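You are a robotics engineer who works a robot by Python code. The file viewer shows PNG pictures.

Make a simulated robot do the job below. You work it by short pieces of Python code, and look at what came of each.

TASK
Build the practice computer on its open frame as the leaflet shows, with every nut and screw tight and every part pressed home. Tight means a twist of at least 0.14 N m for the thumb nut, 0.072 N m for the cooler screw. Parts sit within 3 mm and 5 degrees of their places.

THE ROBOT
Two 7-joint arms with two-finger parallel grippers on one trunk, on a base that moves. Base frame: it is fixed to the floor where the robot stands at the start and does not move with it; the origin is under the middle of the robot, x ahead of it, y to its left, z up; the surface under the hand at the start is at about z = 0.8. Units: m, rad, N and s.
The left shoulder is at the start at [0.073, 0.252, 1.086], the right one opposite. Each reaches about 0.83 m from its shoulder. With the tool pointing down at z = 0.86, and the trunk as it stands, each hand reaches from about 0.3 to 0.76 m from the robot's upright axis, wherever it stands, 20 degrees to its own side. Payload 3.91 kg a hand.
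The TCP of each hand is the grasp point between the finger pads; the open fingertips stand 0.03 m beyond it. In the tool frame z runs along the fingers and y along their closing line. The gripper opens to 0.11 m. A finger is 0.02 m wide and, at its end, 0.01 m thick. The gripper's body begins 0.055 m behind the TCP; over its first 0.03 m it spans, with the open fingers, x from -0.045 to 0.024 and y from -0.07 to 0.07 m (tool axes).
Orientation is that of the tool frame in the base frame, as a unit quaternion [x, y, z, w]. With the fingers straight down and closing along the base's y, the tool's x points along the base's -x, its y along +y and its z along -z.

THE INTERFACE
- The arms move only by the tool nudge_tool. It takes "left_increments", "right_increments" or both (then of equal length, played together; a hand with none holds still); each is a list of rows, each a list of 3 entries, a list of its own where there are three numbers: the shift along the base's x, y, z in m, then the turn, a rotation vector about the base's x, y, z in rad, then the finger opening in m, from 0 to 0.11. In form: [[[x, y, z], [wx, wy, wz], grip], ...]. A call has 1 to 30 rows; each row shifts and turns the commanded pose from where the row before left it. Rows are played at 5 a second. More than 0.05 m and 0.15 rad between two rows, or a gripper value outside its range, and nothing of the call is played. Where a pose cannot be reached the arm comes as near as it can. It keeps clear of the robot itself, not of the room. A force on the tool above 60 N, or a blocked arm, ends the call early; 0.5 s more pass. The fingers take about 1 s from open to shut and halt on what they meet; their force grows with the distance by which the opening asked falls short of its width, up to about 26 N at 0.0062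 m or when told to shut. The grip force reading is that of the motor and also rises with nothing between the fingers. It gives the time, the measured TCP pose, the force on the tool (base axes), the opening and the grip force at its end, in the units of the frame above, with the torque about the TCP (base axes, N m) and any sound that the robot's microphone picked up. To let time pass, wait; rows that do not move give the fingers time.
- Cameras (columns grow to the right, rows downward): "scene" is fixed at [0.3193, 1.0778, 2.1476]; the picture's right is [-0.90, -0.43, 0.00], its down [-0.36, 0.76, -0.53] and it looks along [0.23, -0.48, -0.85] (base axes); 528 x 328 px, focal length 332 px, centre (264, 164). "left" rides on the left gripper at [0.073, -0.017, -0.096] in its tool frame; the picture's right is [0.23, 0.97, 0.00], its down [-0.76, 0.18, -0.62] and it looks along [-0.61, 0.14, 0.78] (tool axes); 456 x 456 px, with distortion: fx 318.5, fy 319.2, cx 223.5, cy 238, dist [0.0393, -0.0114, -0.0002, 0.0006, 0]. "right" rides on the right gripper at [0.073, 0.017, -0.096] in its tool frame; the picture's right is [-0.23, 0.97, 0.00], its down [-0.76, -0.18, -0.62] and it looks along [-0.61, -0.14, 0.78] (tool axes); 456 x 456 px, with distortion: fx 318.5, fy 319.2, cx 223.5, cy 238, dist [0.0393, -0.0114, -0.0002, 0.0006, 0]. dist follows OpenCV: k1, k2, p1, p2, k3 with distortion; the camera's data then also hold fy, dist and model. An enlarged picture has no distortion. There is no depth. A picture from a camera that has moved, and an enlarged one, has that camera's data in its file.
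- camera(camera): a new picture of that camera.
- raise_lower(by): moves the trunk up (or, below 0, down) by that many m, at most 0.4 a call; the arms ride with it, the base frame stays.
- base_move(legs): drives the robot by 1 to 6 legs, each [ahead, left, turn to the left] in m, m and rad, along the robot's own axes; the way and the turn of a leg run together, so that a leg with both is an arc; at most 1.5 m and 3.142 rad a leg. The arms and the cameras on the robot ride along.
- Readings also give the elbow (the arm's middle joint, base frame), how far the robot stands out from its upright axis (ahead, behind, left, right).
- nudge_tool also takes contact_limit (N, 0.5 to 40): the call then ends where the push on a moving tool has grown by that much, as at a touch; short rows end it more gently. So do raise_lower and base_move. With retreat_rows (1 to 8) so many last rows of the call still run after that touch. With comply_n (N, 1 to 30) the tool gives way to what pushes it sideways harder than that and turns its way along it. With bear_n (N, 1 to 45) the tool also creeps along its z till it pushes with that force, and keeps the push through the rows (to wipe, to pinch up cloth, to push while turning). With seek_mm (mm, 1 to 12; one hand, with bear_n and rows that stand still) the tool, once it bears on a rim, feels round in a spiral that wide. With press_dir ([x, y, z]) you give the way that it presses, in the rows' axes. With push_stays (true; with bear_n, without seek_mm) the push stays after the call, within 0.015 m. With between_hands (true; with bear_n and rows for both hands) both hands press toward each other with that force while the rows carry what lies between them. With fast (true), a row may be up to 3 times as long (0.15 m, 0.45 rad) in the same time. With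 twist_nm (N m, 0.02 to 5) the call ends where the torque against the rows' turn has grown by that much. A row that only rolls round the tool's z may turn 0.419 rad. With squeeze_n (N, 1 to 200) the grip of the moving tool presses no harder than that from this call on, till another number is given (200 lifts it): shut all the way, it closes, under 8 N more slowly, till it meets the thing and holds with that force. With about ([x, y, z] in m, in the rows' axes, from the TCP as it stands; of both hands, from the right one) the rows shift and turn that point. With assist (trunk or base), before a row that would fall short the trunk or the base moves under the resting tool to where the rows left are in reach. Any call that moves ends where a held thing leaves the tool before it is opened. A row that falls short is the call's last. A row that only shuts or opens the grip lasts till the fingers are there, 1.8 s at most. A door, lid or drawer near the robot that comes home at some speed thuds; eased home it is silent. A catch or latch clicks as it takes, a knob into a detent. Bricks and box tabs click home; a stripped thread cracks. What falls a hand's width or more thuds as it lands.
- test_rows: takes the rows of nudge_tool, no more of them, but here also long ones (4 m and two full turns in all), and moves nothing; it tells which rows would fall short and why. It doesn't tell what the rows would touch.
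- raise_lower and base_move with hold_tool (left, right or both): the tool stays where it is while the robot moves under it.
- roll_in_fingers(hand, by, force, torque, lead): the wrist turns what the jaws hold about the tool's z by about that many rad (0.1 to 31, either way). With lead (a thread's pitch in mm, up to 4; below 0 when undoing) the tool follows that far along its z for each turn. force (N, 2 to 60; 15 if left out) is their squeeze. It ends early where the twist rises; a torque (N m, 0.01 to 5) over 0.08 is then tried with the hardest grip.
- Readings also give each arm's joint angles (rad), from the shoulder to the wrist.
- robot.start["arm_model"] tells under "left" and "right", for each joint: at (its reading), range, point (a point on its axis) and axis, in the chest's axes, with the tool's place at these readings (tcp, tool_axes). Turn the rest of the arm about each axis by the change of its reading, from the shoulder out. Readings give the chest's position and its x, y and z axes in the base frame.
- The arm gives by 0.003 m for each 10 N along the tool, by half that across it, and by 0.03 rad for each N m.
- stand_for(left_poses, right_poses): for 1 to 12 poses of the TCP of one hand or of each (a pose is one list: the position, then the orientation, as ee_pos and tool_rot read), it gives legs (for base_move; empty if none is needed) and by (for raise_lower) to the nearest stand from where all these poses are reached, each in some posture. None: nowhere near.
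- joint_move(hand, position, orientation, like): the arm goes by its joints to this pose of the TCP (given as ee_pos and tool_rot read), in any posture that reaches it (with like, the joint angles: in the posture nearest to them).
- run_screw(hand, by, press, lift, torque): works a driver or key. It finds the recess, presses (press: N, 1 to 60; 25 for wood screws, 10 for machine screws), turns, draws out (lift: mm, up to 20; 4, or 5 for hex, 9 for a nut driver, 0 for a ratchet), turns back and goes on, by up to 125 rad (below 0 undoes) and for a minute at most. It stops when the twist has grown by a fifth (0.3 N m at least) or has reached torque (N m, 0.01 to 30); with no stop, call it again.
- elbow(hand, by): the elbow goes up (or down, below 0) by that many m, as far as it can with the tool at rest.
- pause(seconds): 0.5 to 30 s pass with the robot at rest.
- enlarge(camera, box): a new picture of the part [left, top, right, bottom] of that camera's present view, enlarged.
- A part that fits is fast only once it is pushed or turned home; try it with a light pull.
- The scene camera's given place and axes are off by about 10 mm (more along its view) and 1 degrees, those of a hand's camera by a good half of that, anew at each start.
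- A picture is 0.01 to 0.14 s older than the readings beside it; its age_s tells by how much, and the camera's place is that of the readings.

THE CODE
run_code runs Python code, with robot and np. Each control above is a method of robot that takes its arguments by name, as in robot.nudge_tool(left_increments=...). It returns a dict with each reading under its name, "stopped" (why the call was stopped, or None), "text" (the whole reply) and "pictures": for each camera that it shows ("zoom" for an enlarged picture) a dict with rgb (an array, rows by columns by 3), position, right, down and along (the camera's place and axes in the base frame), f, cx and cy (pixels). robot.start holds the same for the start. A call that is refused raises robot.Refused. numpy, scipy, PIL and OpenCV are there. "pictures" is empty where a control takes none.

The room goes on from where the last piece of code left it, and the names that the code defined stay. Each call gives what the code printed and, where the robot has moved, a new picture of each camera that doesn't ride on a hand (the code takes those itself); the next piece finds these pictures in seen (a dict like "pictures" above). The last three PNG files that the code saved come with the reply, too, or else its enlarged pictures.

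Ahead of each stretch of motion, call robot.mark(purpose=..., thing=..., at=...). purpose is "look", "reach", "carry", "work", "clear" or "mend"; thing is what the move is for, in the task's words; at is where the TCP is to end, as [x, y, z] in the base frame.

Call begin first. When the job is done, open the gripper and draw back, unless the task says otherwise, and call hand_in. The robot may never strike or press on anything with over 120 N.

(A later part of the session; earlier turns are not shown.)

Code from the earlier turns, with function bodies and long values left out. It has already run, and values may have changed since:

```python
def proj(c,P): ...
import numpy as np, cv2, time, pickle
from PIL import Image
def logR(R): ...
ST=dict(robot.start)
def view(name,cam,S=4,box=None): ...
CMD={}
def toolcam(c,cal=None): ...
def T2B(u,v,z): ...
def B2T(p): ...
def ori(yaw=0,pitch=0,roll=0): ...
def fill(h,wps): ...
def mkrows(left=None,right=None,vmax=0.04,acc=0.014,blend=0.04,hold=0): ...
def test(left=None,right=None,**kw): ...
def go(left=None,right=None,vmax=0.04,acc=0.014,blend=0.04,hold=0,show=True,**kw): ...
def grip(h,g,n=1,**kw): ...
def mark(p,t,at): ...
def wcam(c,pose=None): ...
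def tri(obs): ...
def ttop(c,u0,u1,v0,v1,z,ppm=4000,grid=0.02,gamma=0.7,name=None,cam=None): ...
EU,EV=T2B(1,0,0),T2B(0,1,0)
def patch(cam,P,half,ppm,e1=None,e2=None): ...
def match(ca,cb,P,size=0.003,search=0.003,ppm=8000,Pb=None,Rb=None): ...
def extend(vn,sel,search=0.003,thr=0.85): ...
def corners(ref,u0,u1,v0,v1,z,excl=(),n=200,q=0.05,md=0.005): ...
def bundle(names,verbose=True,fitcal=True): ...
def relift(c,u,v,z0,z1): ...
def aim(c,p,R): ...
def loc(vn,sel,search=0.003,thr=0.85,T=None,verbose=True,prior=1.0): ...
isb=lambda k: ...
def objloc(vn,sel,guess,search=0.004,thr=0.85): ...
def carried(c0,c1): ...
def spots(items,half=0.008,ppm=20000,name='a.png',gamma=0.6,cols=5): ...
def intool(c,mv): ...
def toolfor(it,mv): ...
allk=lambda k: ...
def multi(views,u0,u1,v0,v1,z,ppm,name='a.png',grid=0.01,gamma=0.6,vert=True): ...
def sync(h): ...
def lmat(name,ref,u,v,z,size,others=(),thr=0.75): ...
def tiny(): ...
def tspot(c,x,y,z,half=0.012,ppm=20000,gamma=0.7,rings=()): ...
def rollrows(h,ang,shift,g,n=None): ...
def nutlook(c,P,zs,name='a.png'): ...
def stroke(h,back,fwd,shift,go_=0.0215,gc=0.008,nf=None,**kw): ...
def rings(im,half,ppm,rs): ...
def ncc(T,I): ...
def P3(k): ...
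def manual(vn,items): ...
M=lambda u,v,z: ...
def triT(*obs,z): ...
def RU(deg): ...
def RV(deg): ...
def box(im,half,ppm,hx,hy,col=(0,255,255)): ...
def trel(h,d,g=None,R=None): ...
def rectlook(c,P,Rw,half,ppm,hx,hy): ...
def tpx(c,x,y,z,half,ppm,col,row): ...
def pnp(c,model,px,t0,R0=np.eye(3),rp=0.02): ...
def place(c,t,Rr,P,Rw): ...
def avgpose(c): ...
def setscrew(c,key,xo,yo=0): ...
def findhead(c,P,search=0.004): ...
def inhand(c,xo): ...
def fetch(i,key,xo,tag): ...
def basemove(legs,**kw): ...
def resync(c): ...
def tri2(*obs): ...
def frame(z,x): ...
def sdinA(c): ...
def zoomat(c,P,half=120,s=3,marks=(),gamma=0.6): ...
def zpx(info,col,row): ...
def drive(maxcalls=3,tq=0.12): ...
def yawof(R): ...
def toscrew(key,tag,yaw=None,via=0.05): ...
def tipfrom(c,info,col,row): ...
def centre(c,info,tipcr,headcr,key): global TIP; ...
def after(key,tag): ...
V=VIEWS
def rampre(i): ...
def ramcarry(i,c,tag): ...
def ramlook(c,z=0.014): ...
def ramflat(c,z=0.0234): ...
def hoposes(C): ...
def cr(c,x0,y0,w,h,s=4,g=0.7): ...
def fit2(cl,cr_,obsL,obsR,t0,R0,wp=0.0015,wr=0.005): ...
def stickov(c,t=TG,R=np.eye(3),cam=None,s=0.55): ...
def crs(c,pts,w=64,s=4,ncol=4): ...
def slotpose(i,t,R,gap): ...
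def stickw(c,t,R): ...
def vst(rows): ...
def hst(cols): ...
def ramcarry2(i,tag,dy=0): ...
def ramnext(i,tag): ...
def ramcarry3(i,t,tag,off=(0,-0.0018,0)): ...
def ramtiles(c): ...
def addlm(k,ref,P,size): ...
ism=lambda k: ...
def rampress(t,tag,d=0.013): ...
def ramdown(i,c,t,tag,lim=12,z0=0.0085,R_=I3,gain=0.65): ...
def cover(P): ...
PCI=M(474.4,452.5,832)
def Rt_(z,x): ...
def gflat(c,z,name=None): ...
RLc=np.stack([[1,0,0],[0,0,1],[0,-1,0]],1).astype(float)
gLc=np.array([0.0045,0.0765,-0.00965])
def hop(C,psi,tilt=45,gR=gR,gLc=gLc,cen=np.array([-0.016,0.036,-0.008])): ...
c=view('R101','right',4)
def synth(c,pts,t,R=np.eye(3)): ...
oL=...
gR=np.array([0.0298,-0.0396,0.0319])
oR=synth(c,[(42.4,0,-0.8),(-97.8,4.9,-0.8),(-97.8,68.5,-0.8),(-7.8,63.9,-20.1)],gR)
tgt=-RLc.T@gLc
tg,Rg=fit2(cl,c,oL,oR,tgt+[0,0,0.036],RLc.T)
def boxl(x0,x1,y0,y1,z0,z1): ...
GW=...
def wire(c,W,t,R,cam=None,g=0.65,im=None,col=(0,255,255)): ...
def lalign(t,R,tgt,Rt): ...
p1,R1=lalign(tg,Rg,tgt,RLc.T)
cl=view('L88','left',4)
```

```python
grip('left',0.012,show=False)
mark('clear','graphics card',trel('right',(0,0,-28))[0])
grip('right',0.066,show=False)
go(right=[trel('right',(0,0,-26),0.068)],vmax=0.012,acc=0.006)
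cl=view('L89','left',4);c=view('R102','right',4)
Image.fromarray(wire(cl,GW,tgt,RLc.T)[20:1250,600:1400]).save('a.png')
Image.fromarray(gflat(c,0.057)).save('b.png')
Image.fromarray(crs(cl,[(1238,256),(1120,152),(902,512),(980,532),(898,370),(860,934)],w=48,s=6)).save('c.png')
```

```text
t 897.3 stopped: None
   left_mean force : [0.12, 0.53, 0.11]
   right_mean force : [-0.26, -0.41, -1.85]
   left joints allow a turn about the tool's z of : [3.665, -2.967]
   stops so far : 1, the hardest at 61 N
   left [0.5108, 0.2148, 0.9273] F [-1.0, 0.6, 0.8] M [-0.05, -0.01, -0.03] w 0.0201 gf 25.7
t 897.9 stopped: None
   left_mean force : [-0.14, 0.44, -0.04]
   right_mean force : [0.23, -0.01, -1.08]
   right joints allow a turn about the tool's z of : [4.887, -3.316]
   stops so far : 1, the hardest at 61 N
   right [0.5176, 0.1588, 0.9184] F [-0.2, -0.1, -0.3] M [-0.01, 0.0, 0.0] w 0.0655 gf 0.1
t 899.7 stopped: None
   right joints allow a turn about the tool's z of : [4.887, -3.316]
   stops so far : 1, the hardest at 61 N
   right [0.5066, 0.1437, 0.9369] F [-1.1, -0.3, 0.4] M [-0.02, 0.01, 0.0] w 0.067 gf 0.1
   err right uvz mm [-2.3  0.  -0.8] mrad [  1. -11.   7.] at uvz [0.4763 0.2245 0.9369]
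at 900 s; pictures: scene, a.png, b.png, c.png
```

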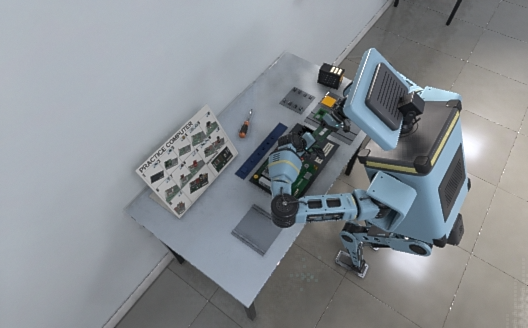

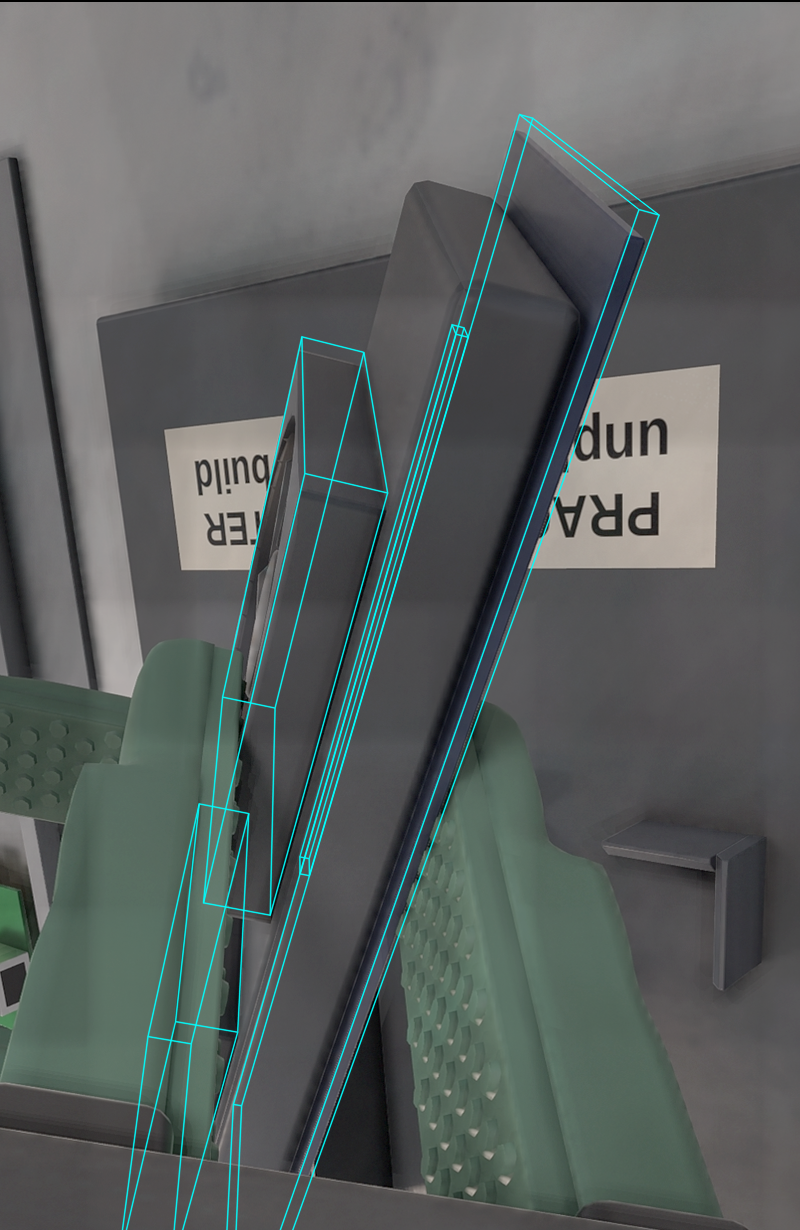

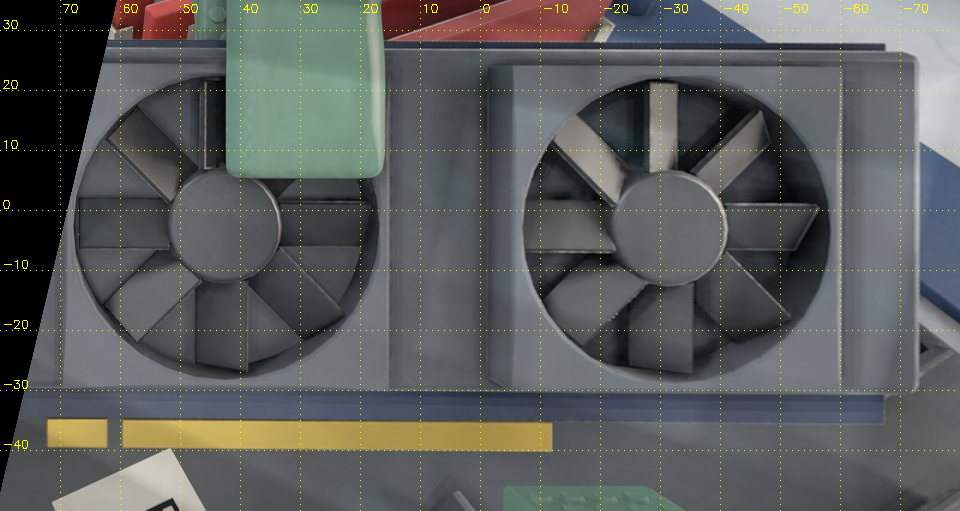

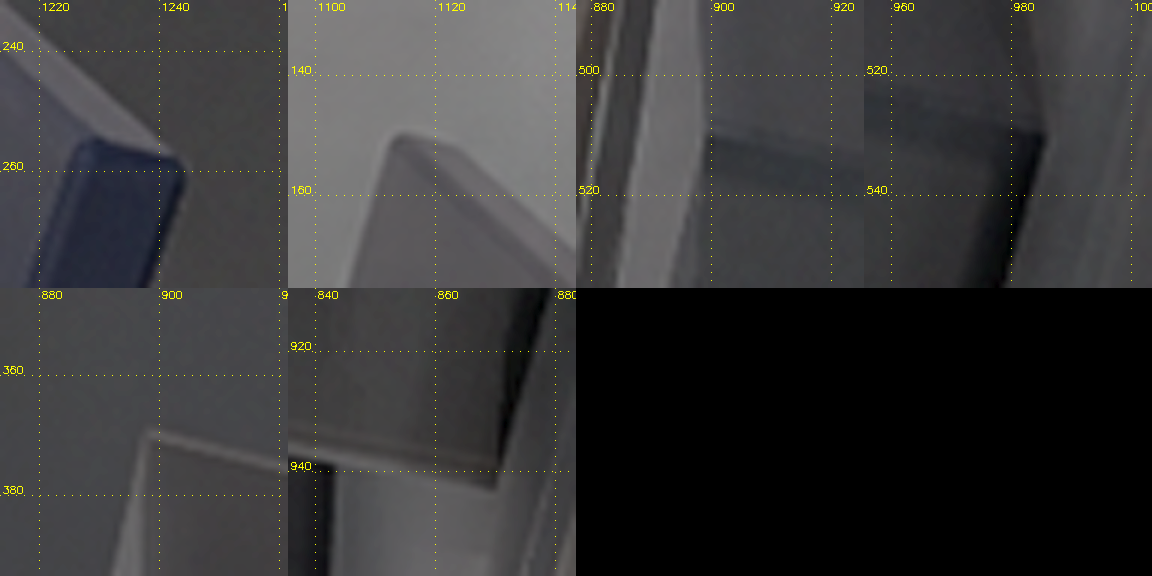

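```python
def rp(c,x,y,z): return tuple(proj(toolcam(c),np.array([x,y,z])/1e3))
oL=[((66.2,68.5,-0.8),(1226.5,253.5)),((66.2,68.5,0.8),(1245,258)),((66.2,4.9,-0.8),(1112.5,149)),((40.2,63.9,-20.05),(899,509.5)),((40.2,63.9,-12.35),(985.5,530)),((40.2,15.9,-20.05),(897.5,369)),((-7.8,63.9,-12.35),(870,943))]
oR=[((42.4,0,-0.8),rp(c,72.2,-39.5,57)),((-42.4,0,-0.8),rp(c,-12.0,-40.2,57)),((-97.8,4.9,-0.8),rp(c,-67.3,-35.6,57)),((-97.8,68.5,-0.8),rp(c,-67.5,27.7,57))]
tg,Rg=fit2(cl,c,oL,oR,tgt,RLc.T)
print('rel rot',logR(Rg@RLc)*1e3)
RC=np.stack([EV,np.array([0,0,1.]),EU],1);print(np.linalg.det(RC))
def cardpose(P,t,R): Rt=RC@R.T;return P-Rt@t,Rt
tp,Rt=cardpose(PCI+[0,0,0.006],tg,Rg);print(B2T(tp)*1e3,yawof(Rt))
pL=CMD['left'][0];pR=CMD['right'][0]
L=[(pL+T2B(-0.004,0.05,0.035),None),(tp+T2B(-0.005,-0.02,0.055),Rt),(tp+[0,0,0.03],Rt),(tp,Rt)]
Rr=[(pR+T2B(0,-0.07,0.02),None,0.068),(M(574,-8,885),ori(-90),0.066)]
test(left=L,right=Rr);tiny()
```

```text
res [-0.3 -0.5  1.   0.4 -0.3 -0.2  0.9  0.8 -1.8 -0.5  0.5  0.5 -0.2 -0.4 -0.2  0.   0.6 -0.1 -0.1  0.  -0.3 -0.  -0.1  0.9  0.2  0.1 -0.3 -0.4]
rel corr [-0.1  1.3  0.3  0.3 -1.5 -2.2]
t [-6.06  9.69 77.43] rot mrad [-1569.7     4.8    -0.1]
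rel rot [ 1.0582  3.005  -3.0893]
1.0
[464.6426 458.8235 915.4017] -90.17709719297335
16 rows: every row is in reach
at 900 s; pictures: scene, t.png
```

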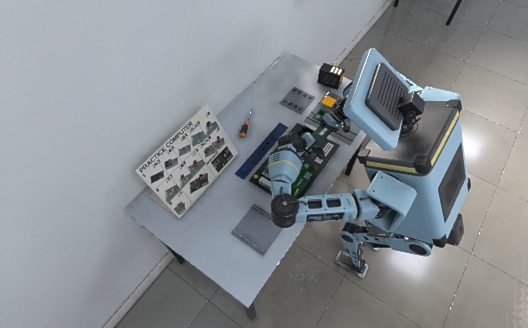

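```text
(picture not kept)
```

```python
tp,Rt=cardpose(PCI+[0,0,0.008],tg,Rg)
mark('carry','graphics card',tp-[0,0,0.013])
L=[(pL+T2B(-0.004,0.05,0.035),None),(tp+T2B(-0.005,-0.01,0.055),Rt),(tp+[0,0,0.02],Rt),(tp,Rt)]
go(left=L,right=Rr,vmax=0.022,acc=0.005,blend=0.02)
cl=view('L90','left',6);loc('L90',ism,thr=0.75)
def cardw(c,t,R,h=42.4):
    p,Rt=c['pose']
    for q in[(h,0,0),(0,0,0),(-h,0,0),(0,60,0)]: print(q,(B2T(p+Rt@(t+R@np.array(q)/1e3))*1e3).round(2))
cardw(cl,tg,Rg)
Image.fromarray(wire(cl,GW,tg,Rg)[::2,::2]).save('a.png')
Image.fromarray(wire(cl,GW,tg,Rg)[100:1100,1200:2000]).save('b.png')
```

```text
t 905.8 stopped: None
   left joints allow a turn about the tool's z of : [2.618, -3.316]
   right joints allow a turn about the tool's z of : [3.491, -2.269]
   stops so far : 1, the hardest at 61 N
   left [0.5313, 0.3751, 0.9177] F [-0.2, -0.9, -2.6] M [0.06, -0.02, -0.02] w 0.02 gf 25.2
   right [0.562, -0.101, 0.8832] F [0.1, 0.6, -0.8] M [0.0, -0.04, 0.0] w 0.0667 gf 0.1
   err left uvz mm [-1.7 -2.   0.3] mrad [ 1. 11.  3.] at uvz [0.4629 0.4568 0.9177]
   err right uvz mm [-3.1  0.1 -1.8] mrad [-4. -2.  8.] at uvz [ 0.5709 -0.0079  0.8832]
L90 n 16 med 0.24 out 0 vs reading [ 0.6  0.3 -0.1  1.6 -1.4  0.6] | uvz [463.74 456.68 916.45] true-cmd [-0.9  -2.14 -0.95] [1.7 8.9 4.1]
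(42.4, 0, 0) [472.66 492.93 839.02]
(0, 0, 0) [472.84 450.53 838.95]
(-42.4, 0, 0) [473.01 408.13 838.88]
(0, 60, 0) [473.37 450.43 898.95]
at 906 s; pictures: scene, a.png, b.png
```

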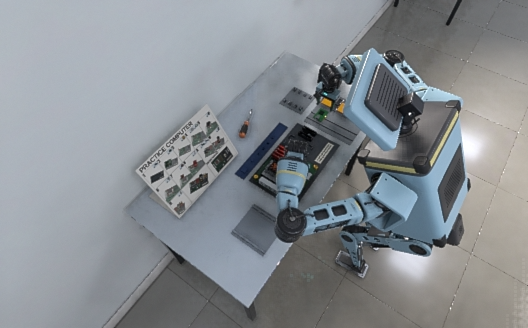

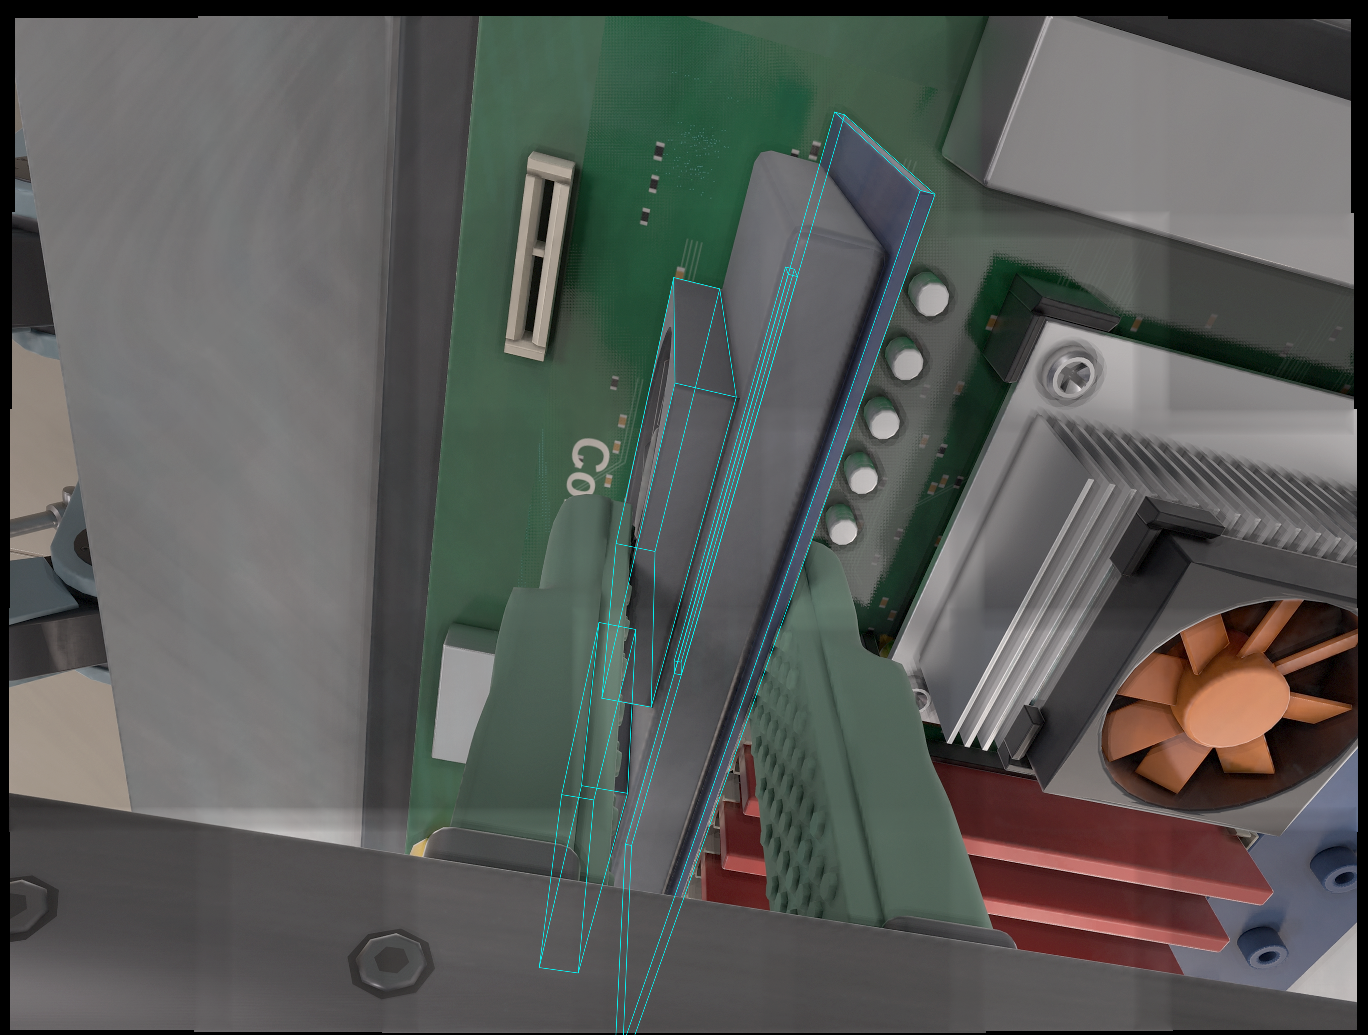

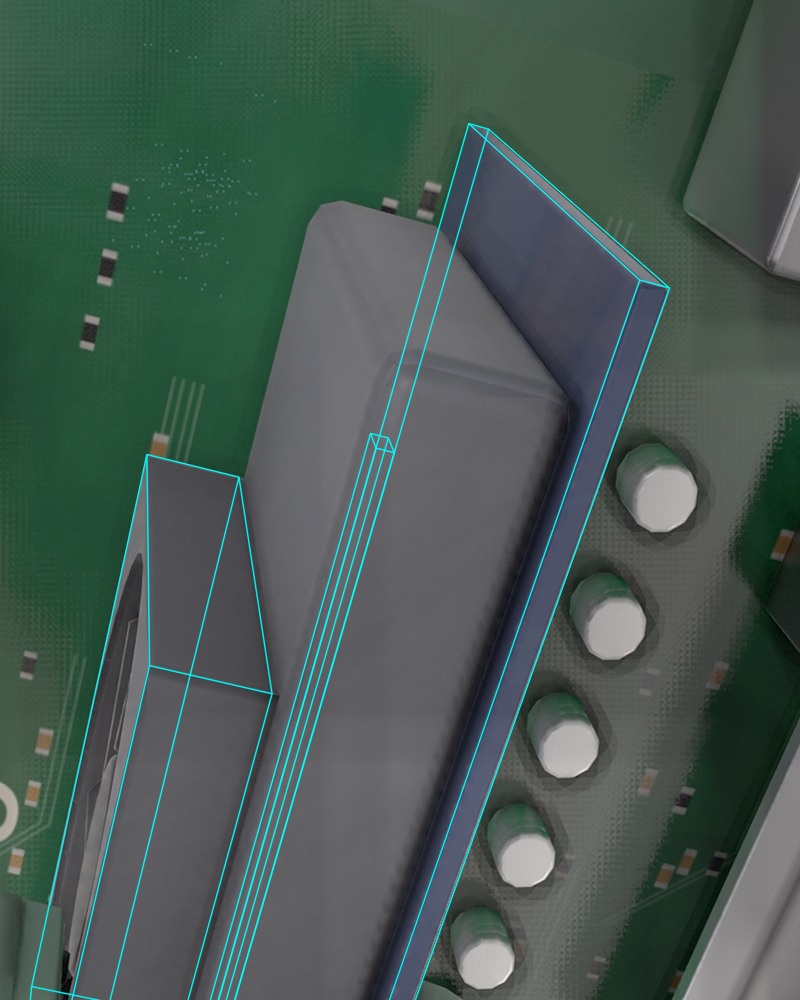

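```python
Image.fromarray(hst([ttop(V[k],0.420,0.438,0.46,0.505,0.832,12000,0.005) for k in('L90','L85')])).save('a.png')
p,R=place(cl,tg,Rg,PCI+[0,0,0.002],RC)
go(left=[(p,R)],vmax=0.002,acc=0.001,contact_limit=5,show=False);print(LAST['stopped'])
cl=view('L91','left',6);loc('L91',ism,thr=0.75);cardw(cl,tg,Rg)
```

```text
None
L91 n 16 med 0.23 out 0 vs reading [-0.1 -0.8  0.3  0.2 -0.5 -0.2] | uvz [464.99 458.1  911.99] true-cmd [-0.55 -2.86 -0.36] [4.  5.9 8.5]
(42.4, 0, 0) [474.82 494.4  834.7 ]
(0, 0, 0) [475.01 452.   834.6 ]
(-42.4, 0, 0) [475.2  409.6  834.51]
(0, 60, 0) [474.83 451.86 894.6 ]
at 907 s; pictures: scene, a.png
```

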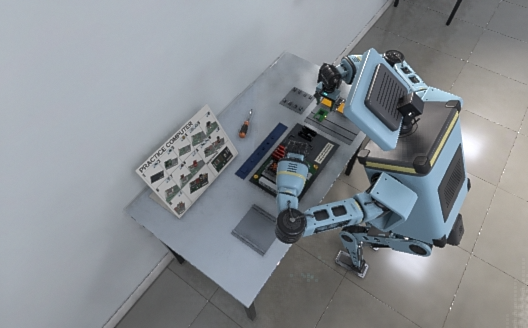

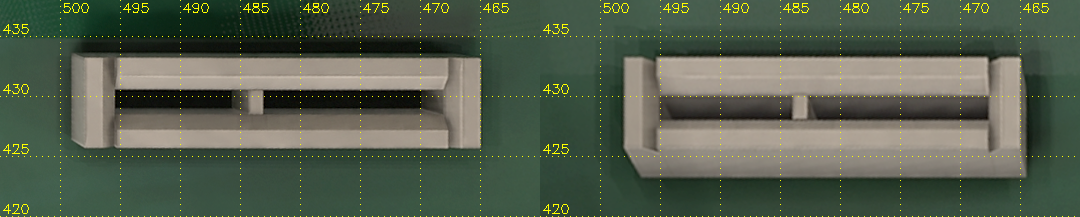

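```python
p,R=place(cl,tg,Rg,PCI+[0,0,0.0015],RC)
p[:2]=CMD['left'][0][:2]+0.7*(p[:2]-CMD['left'][0][:2])
mark('work','graphics card',p-[0,0,0.007])
go(left=[(p,R),(p-[0,0,0.010],R)],vmax=0.0012,acc=0.001,blend=0.0005,contact_limit=11)
cl=view('L92','left',6);loc('L92',ism,thr=0.75);cardw(cl,tg,Rg)
Image.fromarray(wire(cl,GW,tg,Rg)[150:700,1400:2000]).save('b.png')
```

```text
t 910.2 stopped: stopped in row 11 (left hand): the force on the tool changed by as much as was asked; the commanded pose now lies on the row's line, as far along as the tool got
   left joints allow a turn about the tool's z of : [2.618, -3.316]
   heard : snap
   stops so far : 1, the hardest at 61 N
   stopped in row 11 (left hand) : the force on the tool changed by as much as was asked; the commanded pose now lies on the row's line, as far along as the tool got
   left [0.533, 0.3764, 0.9056] F [1.7, -2.8, 0.5] M [-0.09, -0.06, 0.0] w 0.02 gf 25.7
   err left uvz mm [-0.9 -3.1  4.3] mrad [3. 5. 4.] at uvz [0.4644 0.4584 0.9056]
L92 n 14 med 0.18 out 0 vs reading [-0.1 -0.4 -0.3  0.2 -0.4  0.1] | uvz [465.   458.65 904.47] true-cmd [ 0.63  0.25 -1.13] [2.8 4.5 6.3]
(42.4, 0, 0) [474.94 494.61 827.04]
(0, 0, 0) [474.85 452.21 827.09]
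(-42.4, 0, 0) [474.75 409.81 827.14]
(0, 60, 0) [474.77 452.28 887.09]
at 910 s; pictures: scene, b.png
```

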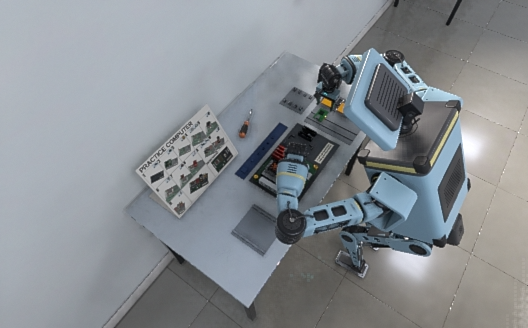

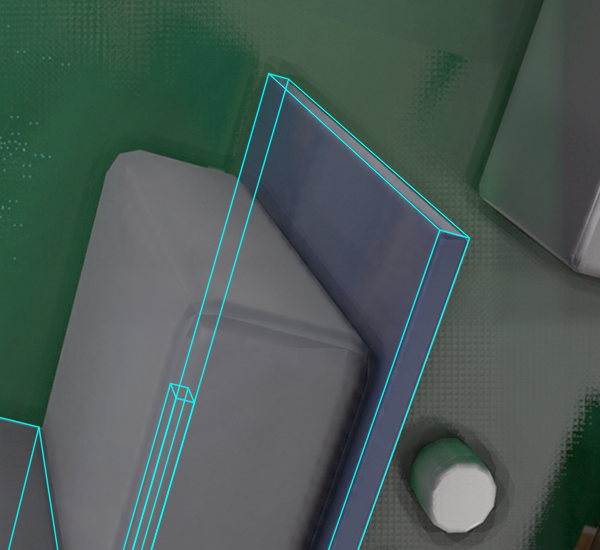

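```python
p=CMD['left'][0].copy()
go(left=[(p-[0,0,0.005],None)],vmax=0.002,acc=0.001,hold=1,show=False);print('press',ST['left_wrist_force'],ST['left_ee_pos'],LAST['text'].count('snap'))
go(left=[(p+[0,0,0.0035],None)],vmax=0.003,acc=0.002,hold=2,show=False);print('pull',ST['left_mean force'],ST['left_ee_pos'])
cl=view('L93','left',4);loc('L93',ism,thr=0.75);cardw(cl,tg,Rg)
c=view('R103','right',6)
Image.fromarray(c['rgb'][::2,::2]).save('b.png')
Image.fromarray(hst([ttop(V[k],0.535,0.61,-0.035,0.06,0.8119,7000,0.01) for k in('R103','R61')])).save('a.png')
```

```text
press [0.9, -1.2, 12.5] [0.533, 0.3764, 0.9056] 0
pull [2.4, -4.26, -8.92] [0.533, 0.3764, 0.9056]
L93 n 14 med 0.19 out 0 vs reading [-0.1 -0.4 -0.3  0.  -0.5  0.3] | uvz [464.95 458.68 904.42] true-cmd [ 0.59  0.28 -4.68] [1.9 3.7 6.4]
(42.4, 0, 0) [474.95 494.58 826.96]
(0, 0, 0) [474.86 452.18 827.05]
(-42.4, 0, 0) [474.78 409.78 827.14]
(0, 60, 0) [474.74 452.3  887.05]
at 913 s; pictures: scene, b.png, a.png
```

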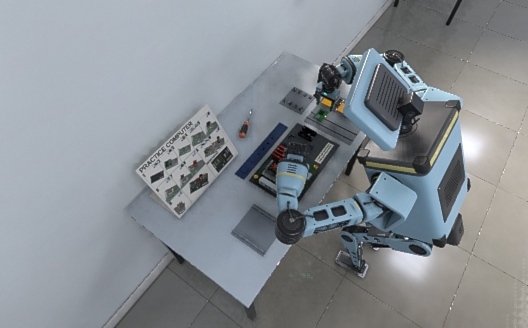

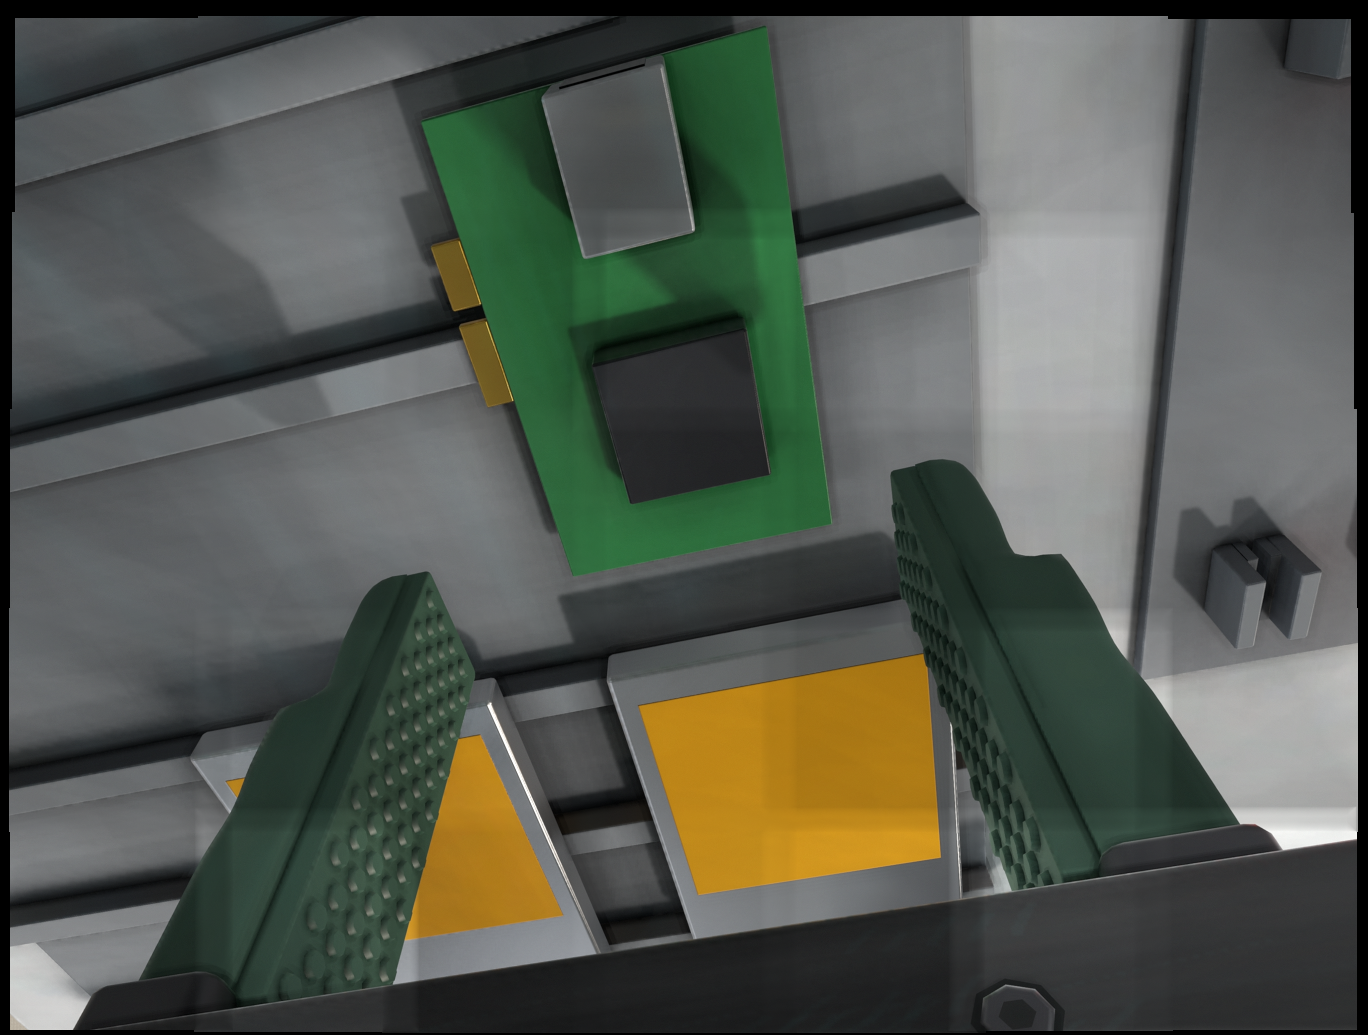

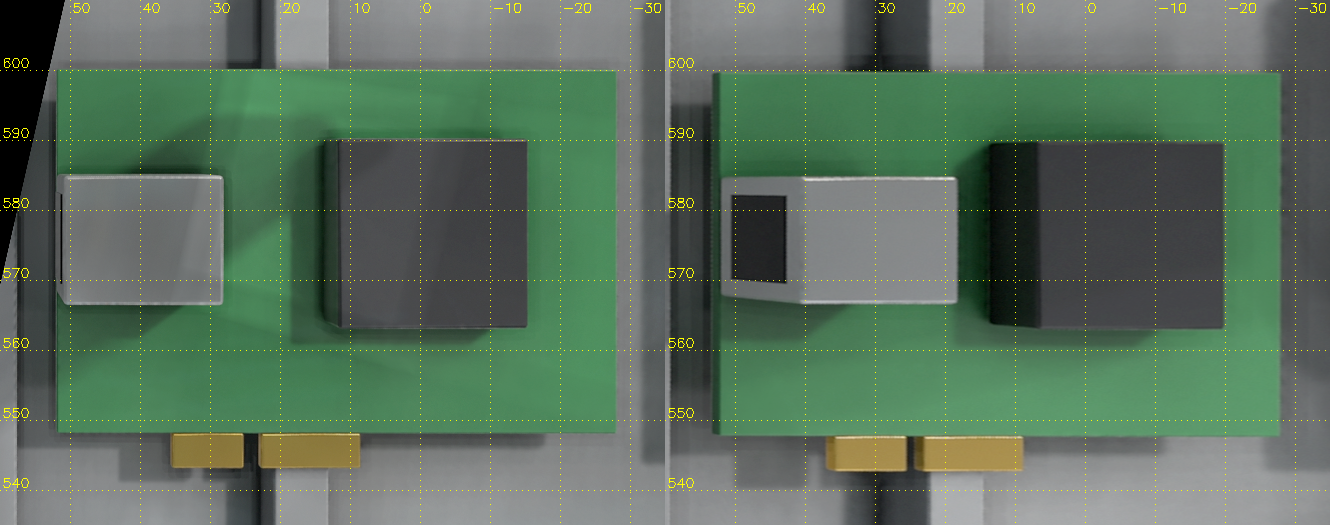

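```python
p=CMD['left'][0].copy();p[2]=ST['left_ee_pos'][2]+0.0003
mark('clear','graphics card',p+[0,0,0.05])
go(left=[(p,None,0.034)],vmax=0.003,hold=1,show=False)
c['pose']=avgpose(c)
q,R=aim(c,M(574.1,-5,834.5),ori(-90))
mark('reach','small card',q)
go(left=[(p+[0,0,0.035],None,0.034),(p+T2B(0.005,-0.03,0.065),None,0.03)],right=[(q+[0,0,0.02],R,0.066),(q+[0,0,0.004],R,0.064)],vmax=0.015,acc=0.006,blend=0.01,show=False)
go(right=[(q,R,0.062)],vmax=0.002,acc=0.002,contact_limit=4)
c=view('R104','right',6)
Image.fromarray(gflat(c,0.0225)).save('a.png');print(B2T(avgpose(c)[0])*1e3)
```

```text
t 916.6 stopped: None
   right joints allow a turn about the tool's z of : [3.491, -2.443]
   stops so far : 1, the hardest at 61 N
   right [0.5663, -0.0975, 0.8356] F [0.2, -0.1, 0.1] M [0.03, 0.01, 0.0] w 0.0625 gf 0.0
   err right uvz mm [-1.9  1.1 -0.5] mrad [-5. -4. 11.] at uvz [ 0.5746 -0.0037  0.8356]
[574.2475  -4.3499 834.7493]
at 917 s; pictures: scene, a.png
```

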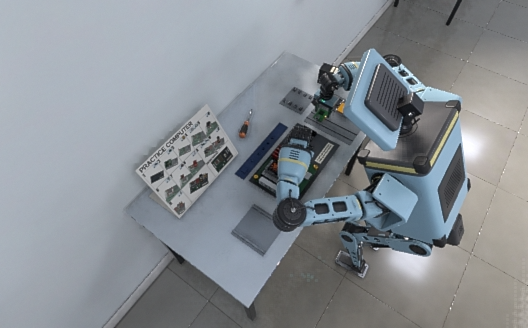

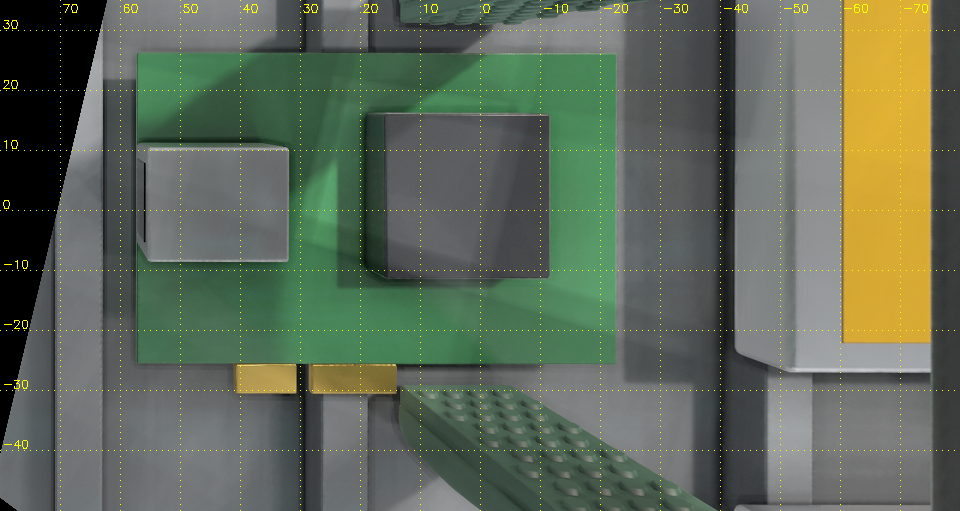

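```python
grip('right',0.04,squeeze_n=18)
p=CMD['right'][0]
mark('carry','small card',M(500,240,920))
go(right=[(p+[0,0,0.02],None)],vmax=0.005,acc=0.002)
c=view('R105','right',6)
Image.fromarray(gflat(c,0.0225)).save('a.png')
```

```text
t 917.4 stopped: None
   left_mean force : [0.1, -0.11, -0.21]
   right_mean force : [-0.17, -0.07, 0.23]
   right joints allow a turn about the tool's z of : [3.491, -2.443]
   stops so far : 1, the hardest at 61 N
   right [0.5662, -0.0973, 0.8353] F [-0.4, -0.2, 0.2] M [0.0, -0.01, 0.0] w 0.0513 gf 17.1
t 919.1 stopped: None
   right joints allow a turn about the tool's z of : [3.491, -2.443]
   stops so far : 1, the hardest at 61 N
   right [0.5649, -0.0981, 0.8557] F [-0.5, 0.2, -0.2] M [-0.02, 0.0, 0.02] w 0.0513 gf 16.6
   err right uvz mm [-3.2  0.3 -0.4] mrad [-5. -4. 11.] at uvz [ 0.5733 -0.0045  0.8557]
at 919 s; pictures: scene, a.png
```

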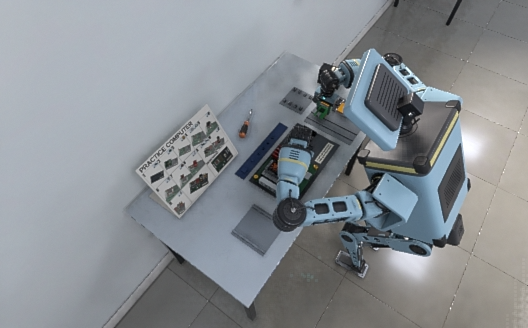

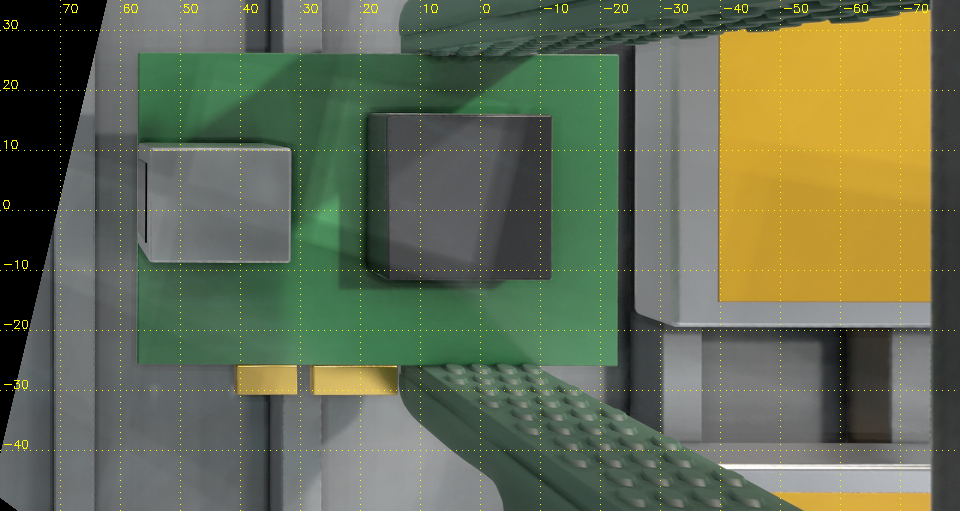

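```python
sR=np.array([0.0273,-0.0308,0.0233]);sLc=np.array([0.004,0.0733,0.0])
pr,Rr1,pl,Rl1=hop(M(490,255,898),-25,gR=sR,gLc=sLc,cen=np.array([-0.01,0.03,0]))
mark('carry','small card',pr)
p=CMD['right'][0]
kw=dict(right=[(p+T2B(-0.005,0.02,0.035),None),(pr,Rr1)],left=[(pl-Rl1[:,2]*0.028+T2B(0,0.04,0.03),Rl1,0.026),(pl-Rl1[:,2]*0.028,Rl1,0.026)])
test(**kw)
go(**kw,vmax=0.024,acc=0.005,blend=0.03)
c=view('R106','right',4);cl=view('L94','left',4)
Image.fromarray(gflat(c,0.0225)).save('a.png')
SW=boxl(-49.95,29.75,5,56.8,-0.8,0.8)+boxl(9,29.75,24.8,41.8,-13.8,-0.8)+boxl(-33.5,-8.3,20.8,46.1,-8.3,-0.8)+boxl(-13.45,13.45,0,5,-0.8,0.8)
stg=-RLc.T@sLc
Image.fromarray(wire(cl,SW,stg+[0,0,0.028],RLc.T)[200:1200,500:1400]).save('b.png')
```

```text
14 rows: every row is in reach
t 924.4 stopped: None
   left joints allow a turn about the tool's z of : [3.665, -2.967]
   right joints allow a turn about the tool's z of : [4.887, -3.316]
   stops so far : 1, the hardest at 61 N
   left [0.5422, 0.2228, 0.9485] F [0.7, 0.8, 0.6] M [0.01, -0.01, 0.0] w 0.0268 gf 0.0
   right [0.5275, 0.1498, 0.9148] F [-0.8, 0.4, 0.3] M [-0.01, 0.01, 0.01] w 0.0513 gf 17.7
   err left uvz mm [-0.1  1.8  0.1] mrad [-0.  6. -2.] at uvz [0.4985 0.3084 0.9485]
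   err right uvz mm [-3.   0.7 -0.2] mrad [ 1. -9.  6.] at uvz [0.496  0.2339 0.9148]
at 924 s; pictures: scene, a.png, b.png
```

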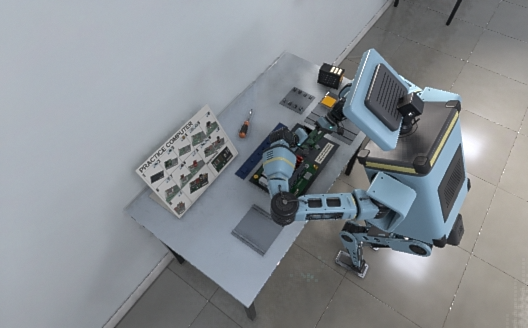

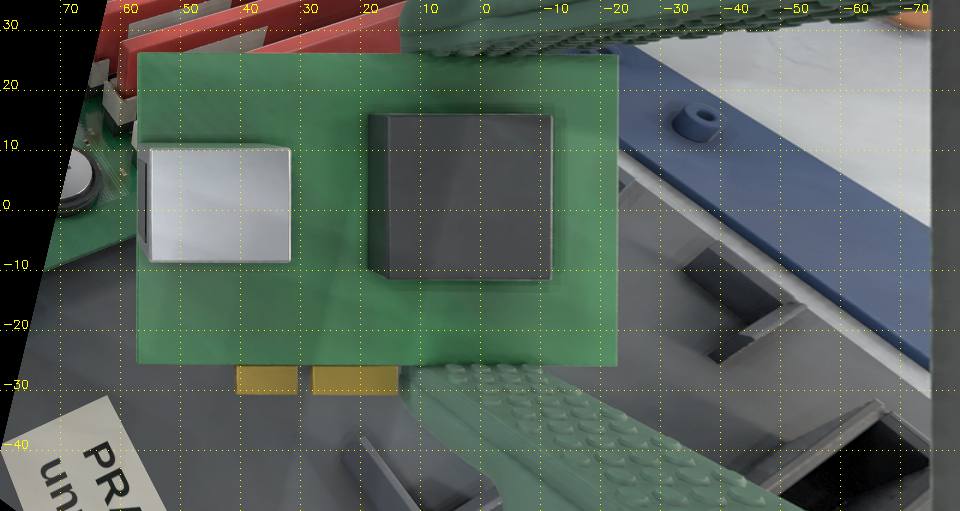

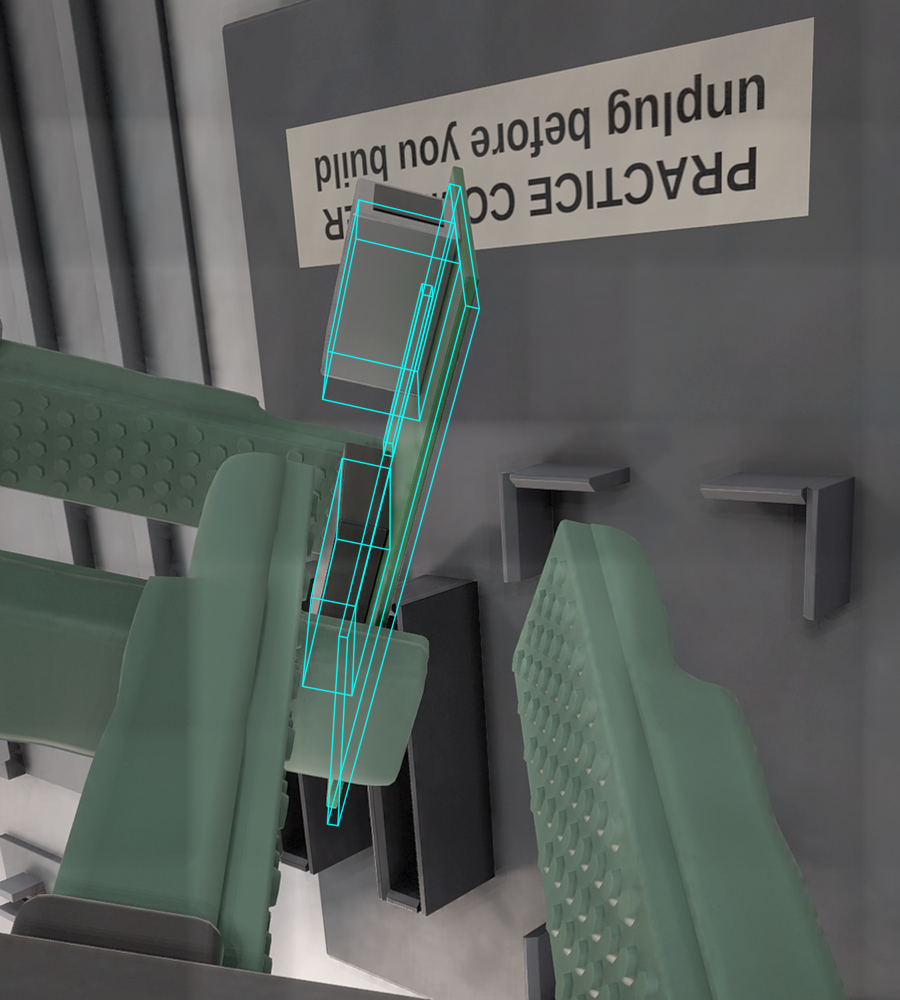

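```python
Image.fromarray(crs(cl,[(972,480),(958,370),(860,382),(856,418),(823,574),(832,1004)],w=48,s=6,ncol=3)).save('a.png')
```

```text
at 924 s; pictures: a.png
```

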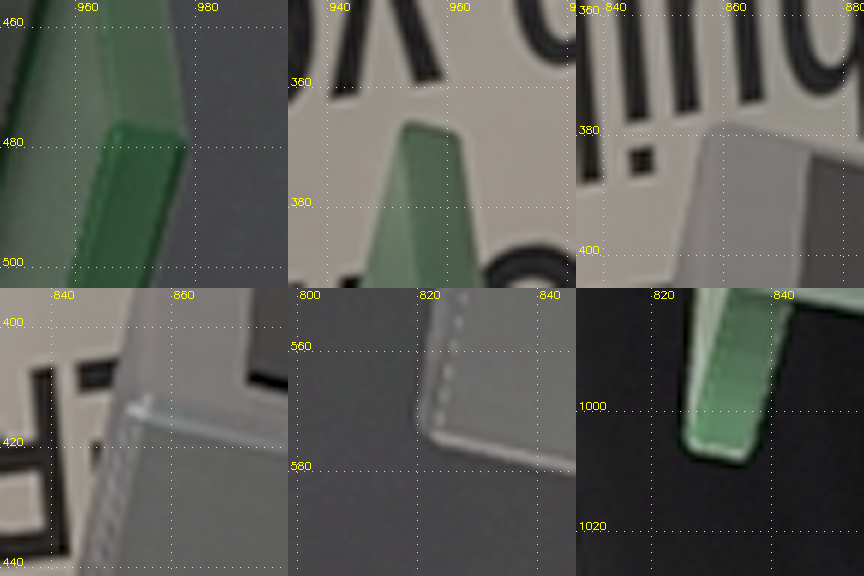

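```python
oL=[((29.75,56.8,-0.8),(966,475.5)),((29.75,56.8,0.8),(979,478.5)),((29.75,5,-0.8),(953,365)),((29.75,5,0.8),(962.5,367.5)),((-49.95,56.8,-0.8),(825,1007.5)),((-49.95,56.8,0.8),(836,1009.5))]
oR=synth(c,[(29.75,5,-0.8),(-49.95,5,-0.8),(-49.95,56.8,-0.8),(29.75,56.8,-0.8)],sR)
tsm,Rsm=fit2(cl,c,oL,oR,stg+[0,0,0.028],RLc.T);print('rel rot',logR(Rsm@RLc)*1e3)
p1,R1=lalign(tsm,Rsm,stg-[0,0,-0.0003],RLc.T)
mark('reach','small card',p1)
go(left=[(p1-R1[:,2]*0.016,R1,0.016),(p1,R1,0.010)],vmax=0.007,acc=0.004,blend=0.006)
cl=view('L95','left',4);c=view('R107','right',4)
Image.fromarray(wire(cl,SW,stg,RLc.T)[250:1250,600:1300]).save('b.png')
Image.fromarray(gflat(c,0.0225)).save('a.png')
```

```text
res [-0.3 -0.2  0.5  0.2 -0.7 -0.   0.5  0.2  0.2 -0.1 -0.2 -0.1 -0.1 -0.   0.1 -0.2  0.1  0.2 -0.   0.   0.8  0.3 -0.8 -0.4  0.1 -0.1]
rel corr [ 1.1  0.4 -1.2 -1.8  0.3 -0.6]
t [ -1.81  -0.09 102.09] rot mrad [-1581.9   -11.2    -7.4]
rel rot [-11.1085 -11.8047   2.3953]
t 925.9 stopped: None
   left joints allow a turn about the tool's z of : [3.665, -2.967]
   stops so far : 1, the hardest at 61 N
   left [0.5278, 0.2062, 0.9288] F [-1.2, 0.7, 0.2] M [0.0, 0.0, 0.01] w 0.0098 gf 0.0
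   err left uvz mm [-0.   0.6 -0.1] mrad [-3.  7. -1.] at uvz [0.487  0.2896 0.9288]
at 926 s; pictures: scene, b.png, a.png
```

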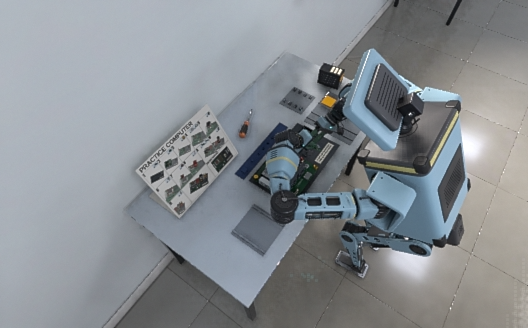

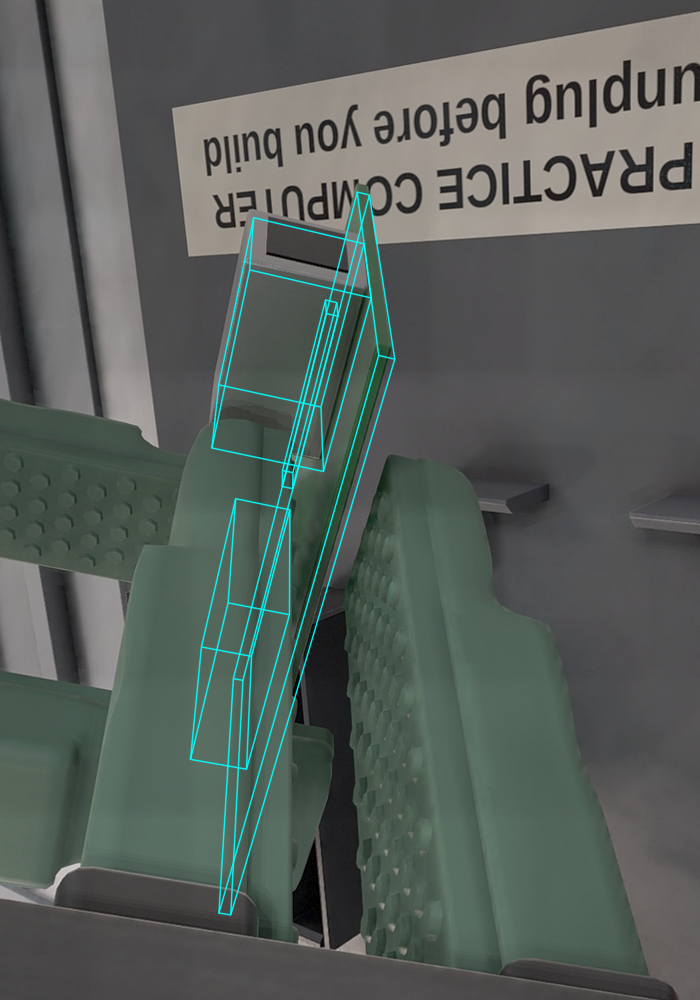

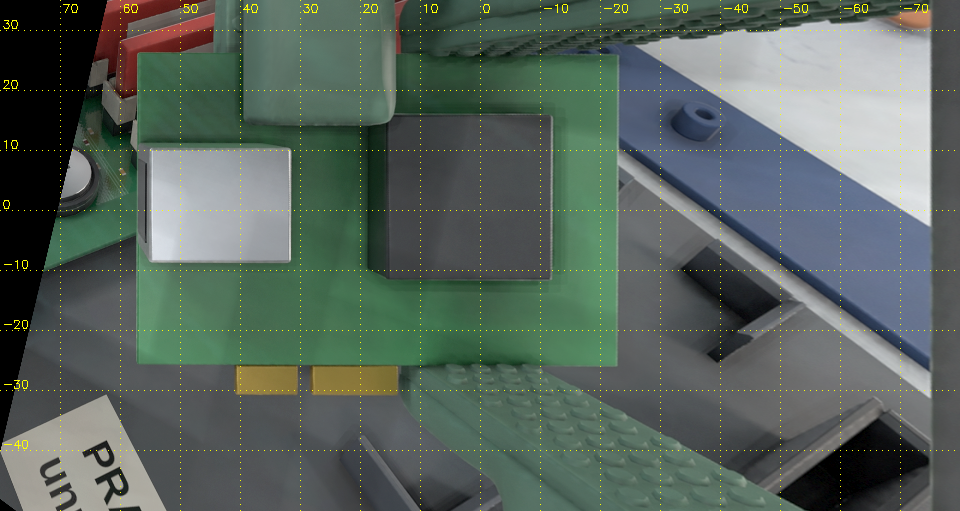

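```python
go(left=[trel('left',(0.8,0,1.4),0.006)],vmax=0.002,show=False)
grip('left',0.0,squeeze_n=20)
print(ST['right_wrist_force'])
if 0.0003<ST['left_width']<0.003:
    mark('clear','small card',trel('right',(0,0,-22))[0])
    grip('right',0.064,show=False)
    go(right=[trel('right',(0,0,-22),0.066)],vmax=0.012,acc=0.006)
cl=view('L96','left',4);c=view('R108','right',4)
Image.fromarray(wire(cl,SW,stg,RLc.T)[250:1250,600:1300]).save('b.png')
Image.fromarray(gflat(c,0.0445)).save('a.png')
Image.fromarray(crs(cl,[(985,605),(963,445),(853,468),(850,520)],w=48,s=6,ncol=4)).save('c.png')
```

```text
t 927.5 stopped: None
   left_mean force : [-0.05, -0.06, -0.02]
   right_mean force : [0.44, 0.36, -0.41]
   left joints allow a turn about the tool's z of : [3.665, -2.967]
   stops so far : 1, the hardest at 61 N
   left [0.526, 0.2071, 0.9282] F [-0.7, -0.5, -0.2] M [-0.01, -0.06, -0.02] w 0.0005 gf 26.1
[0.3, 0.1, -0.6]
t 928.1 stopped: None
   left_mean force : [0.14, -0.38, 0.08]
   right_mean force : [-0.05, 0.01, -0.38]
   right joints allow a turn about the tool's z of : [4.887, -3.316]
   stops so far : 1, the hardest at 61 N
   right [0.5276, 0.1497, 0.9147] F [-1.2, 0.6, 0.1] M [0.0, 0.02, -0.01] w 0.064 gf 0.1
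t 929.5 stopped: None
   right joints allow a turn about the tool's z of : [4.887, -3.316]
   stops so far : 1, the hardest at 61 N
   right [0.5192, 0.1372, 0.9284] F [-0.4, 0.1, 0.8] M [-0.04, -0.01, 0.02] w 0.0661 gf 0.1
   err right uvz mm [-2.6  1.  -2.2] mrad [ 1. -9.  6.] at uvz [0.4898 0.2202 0.9284]
at 930 s; pictures: scene, b.png, a.png, c.png
```

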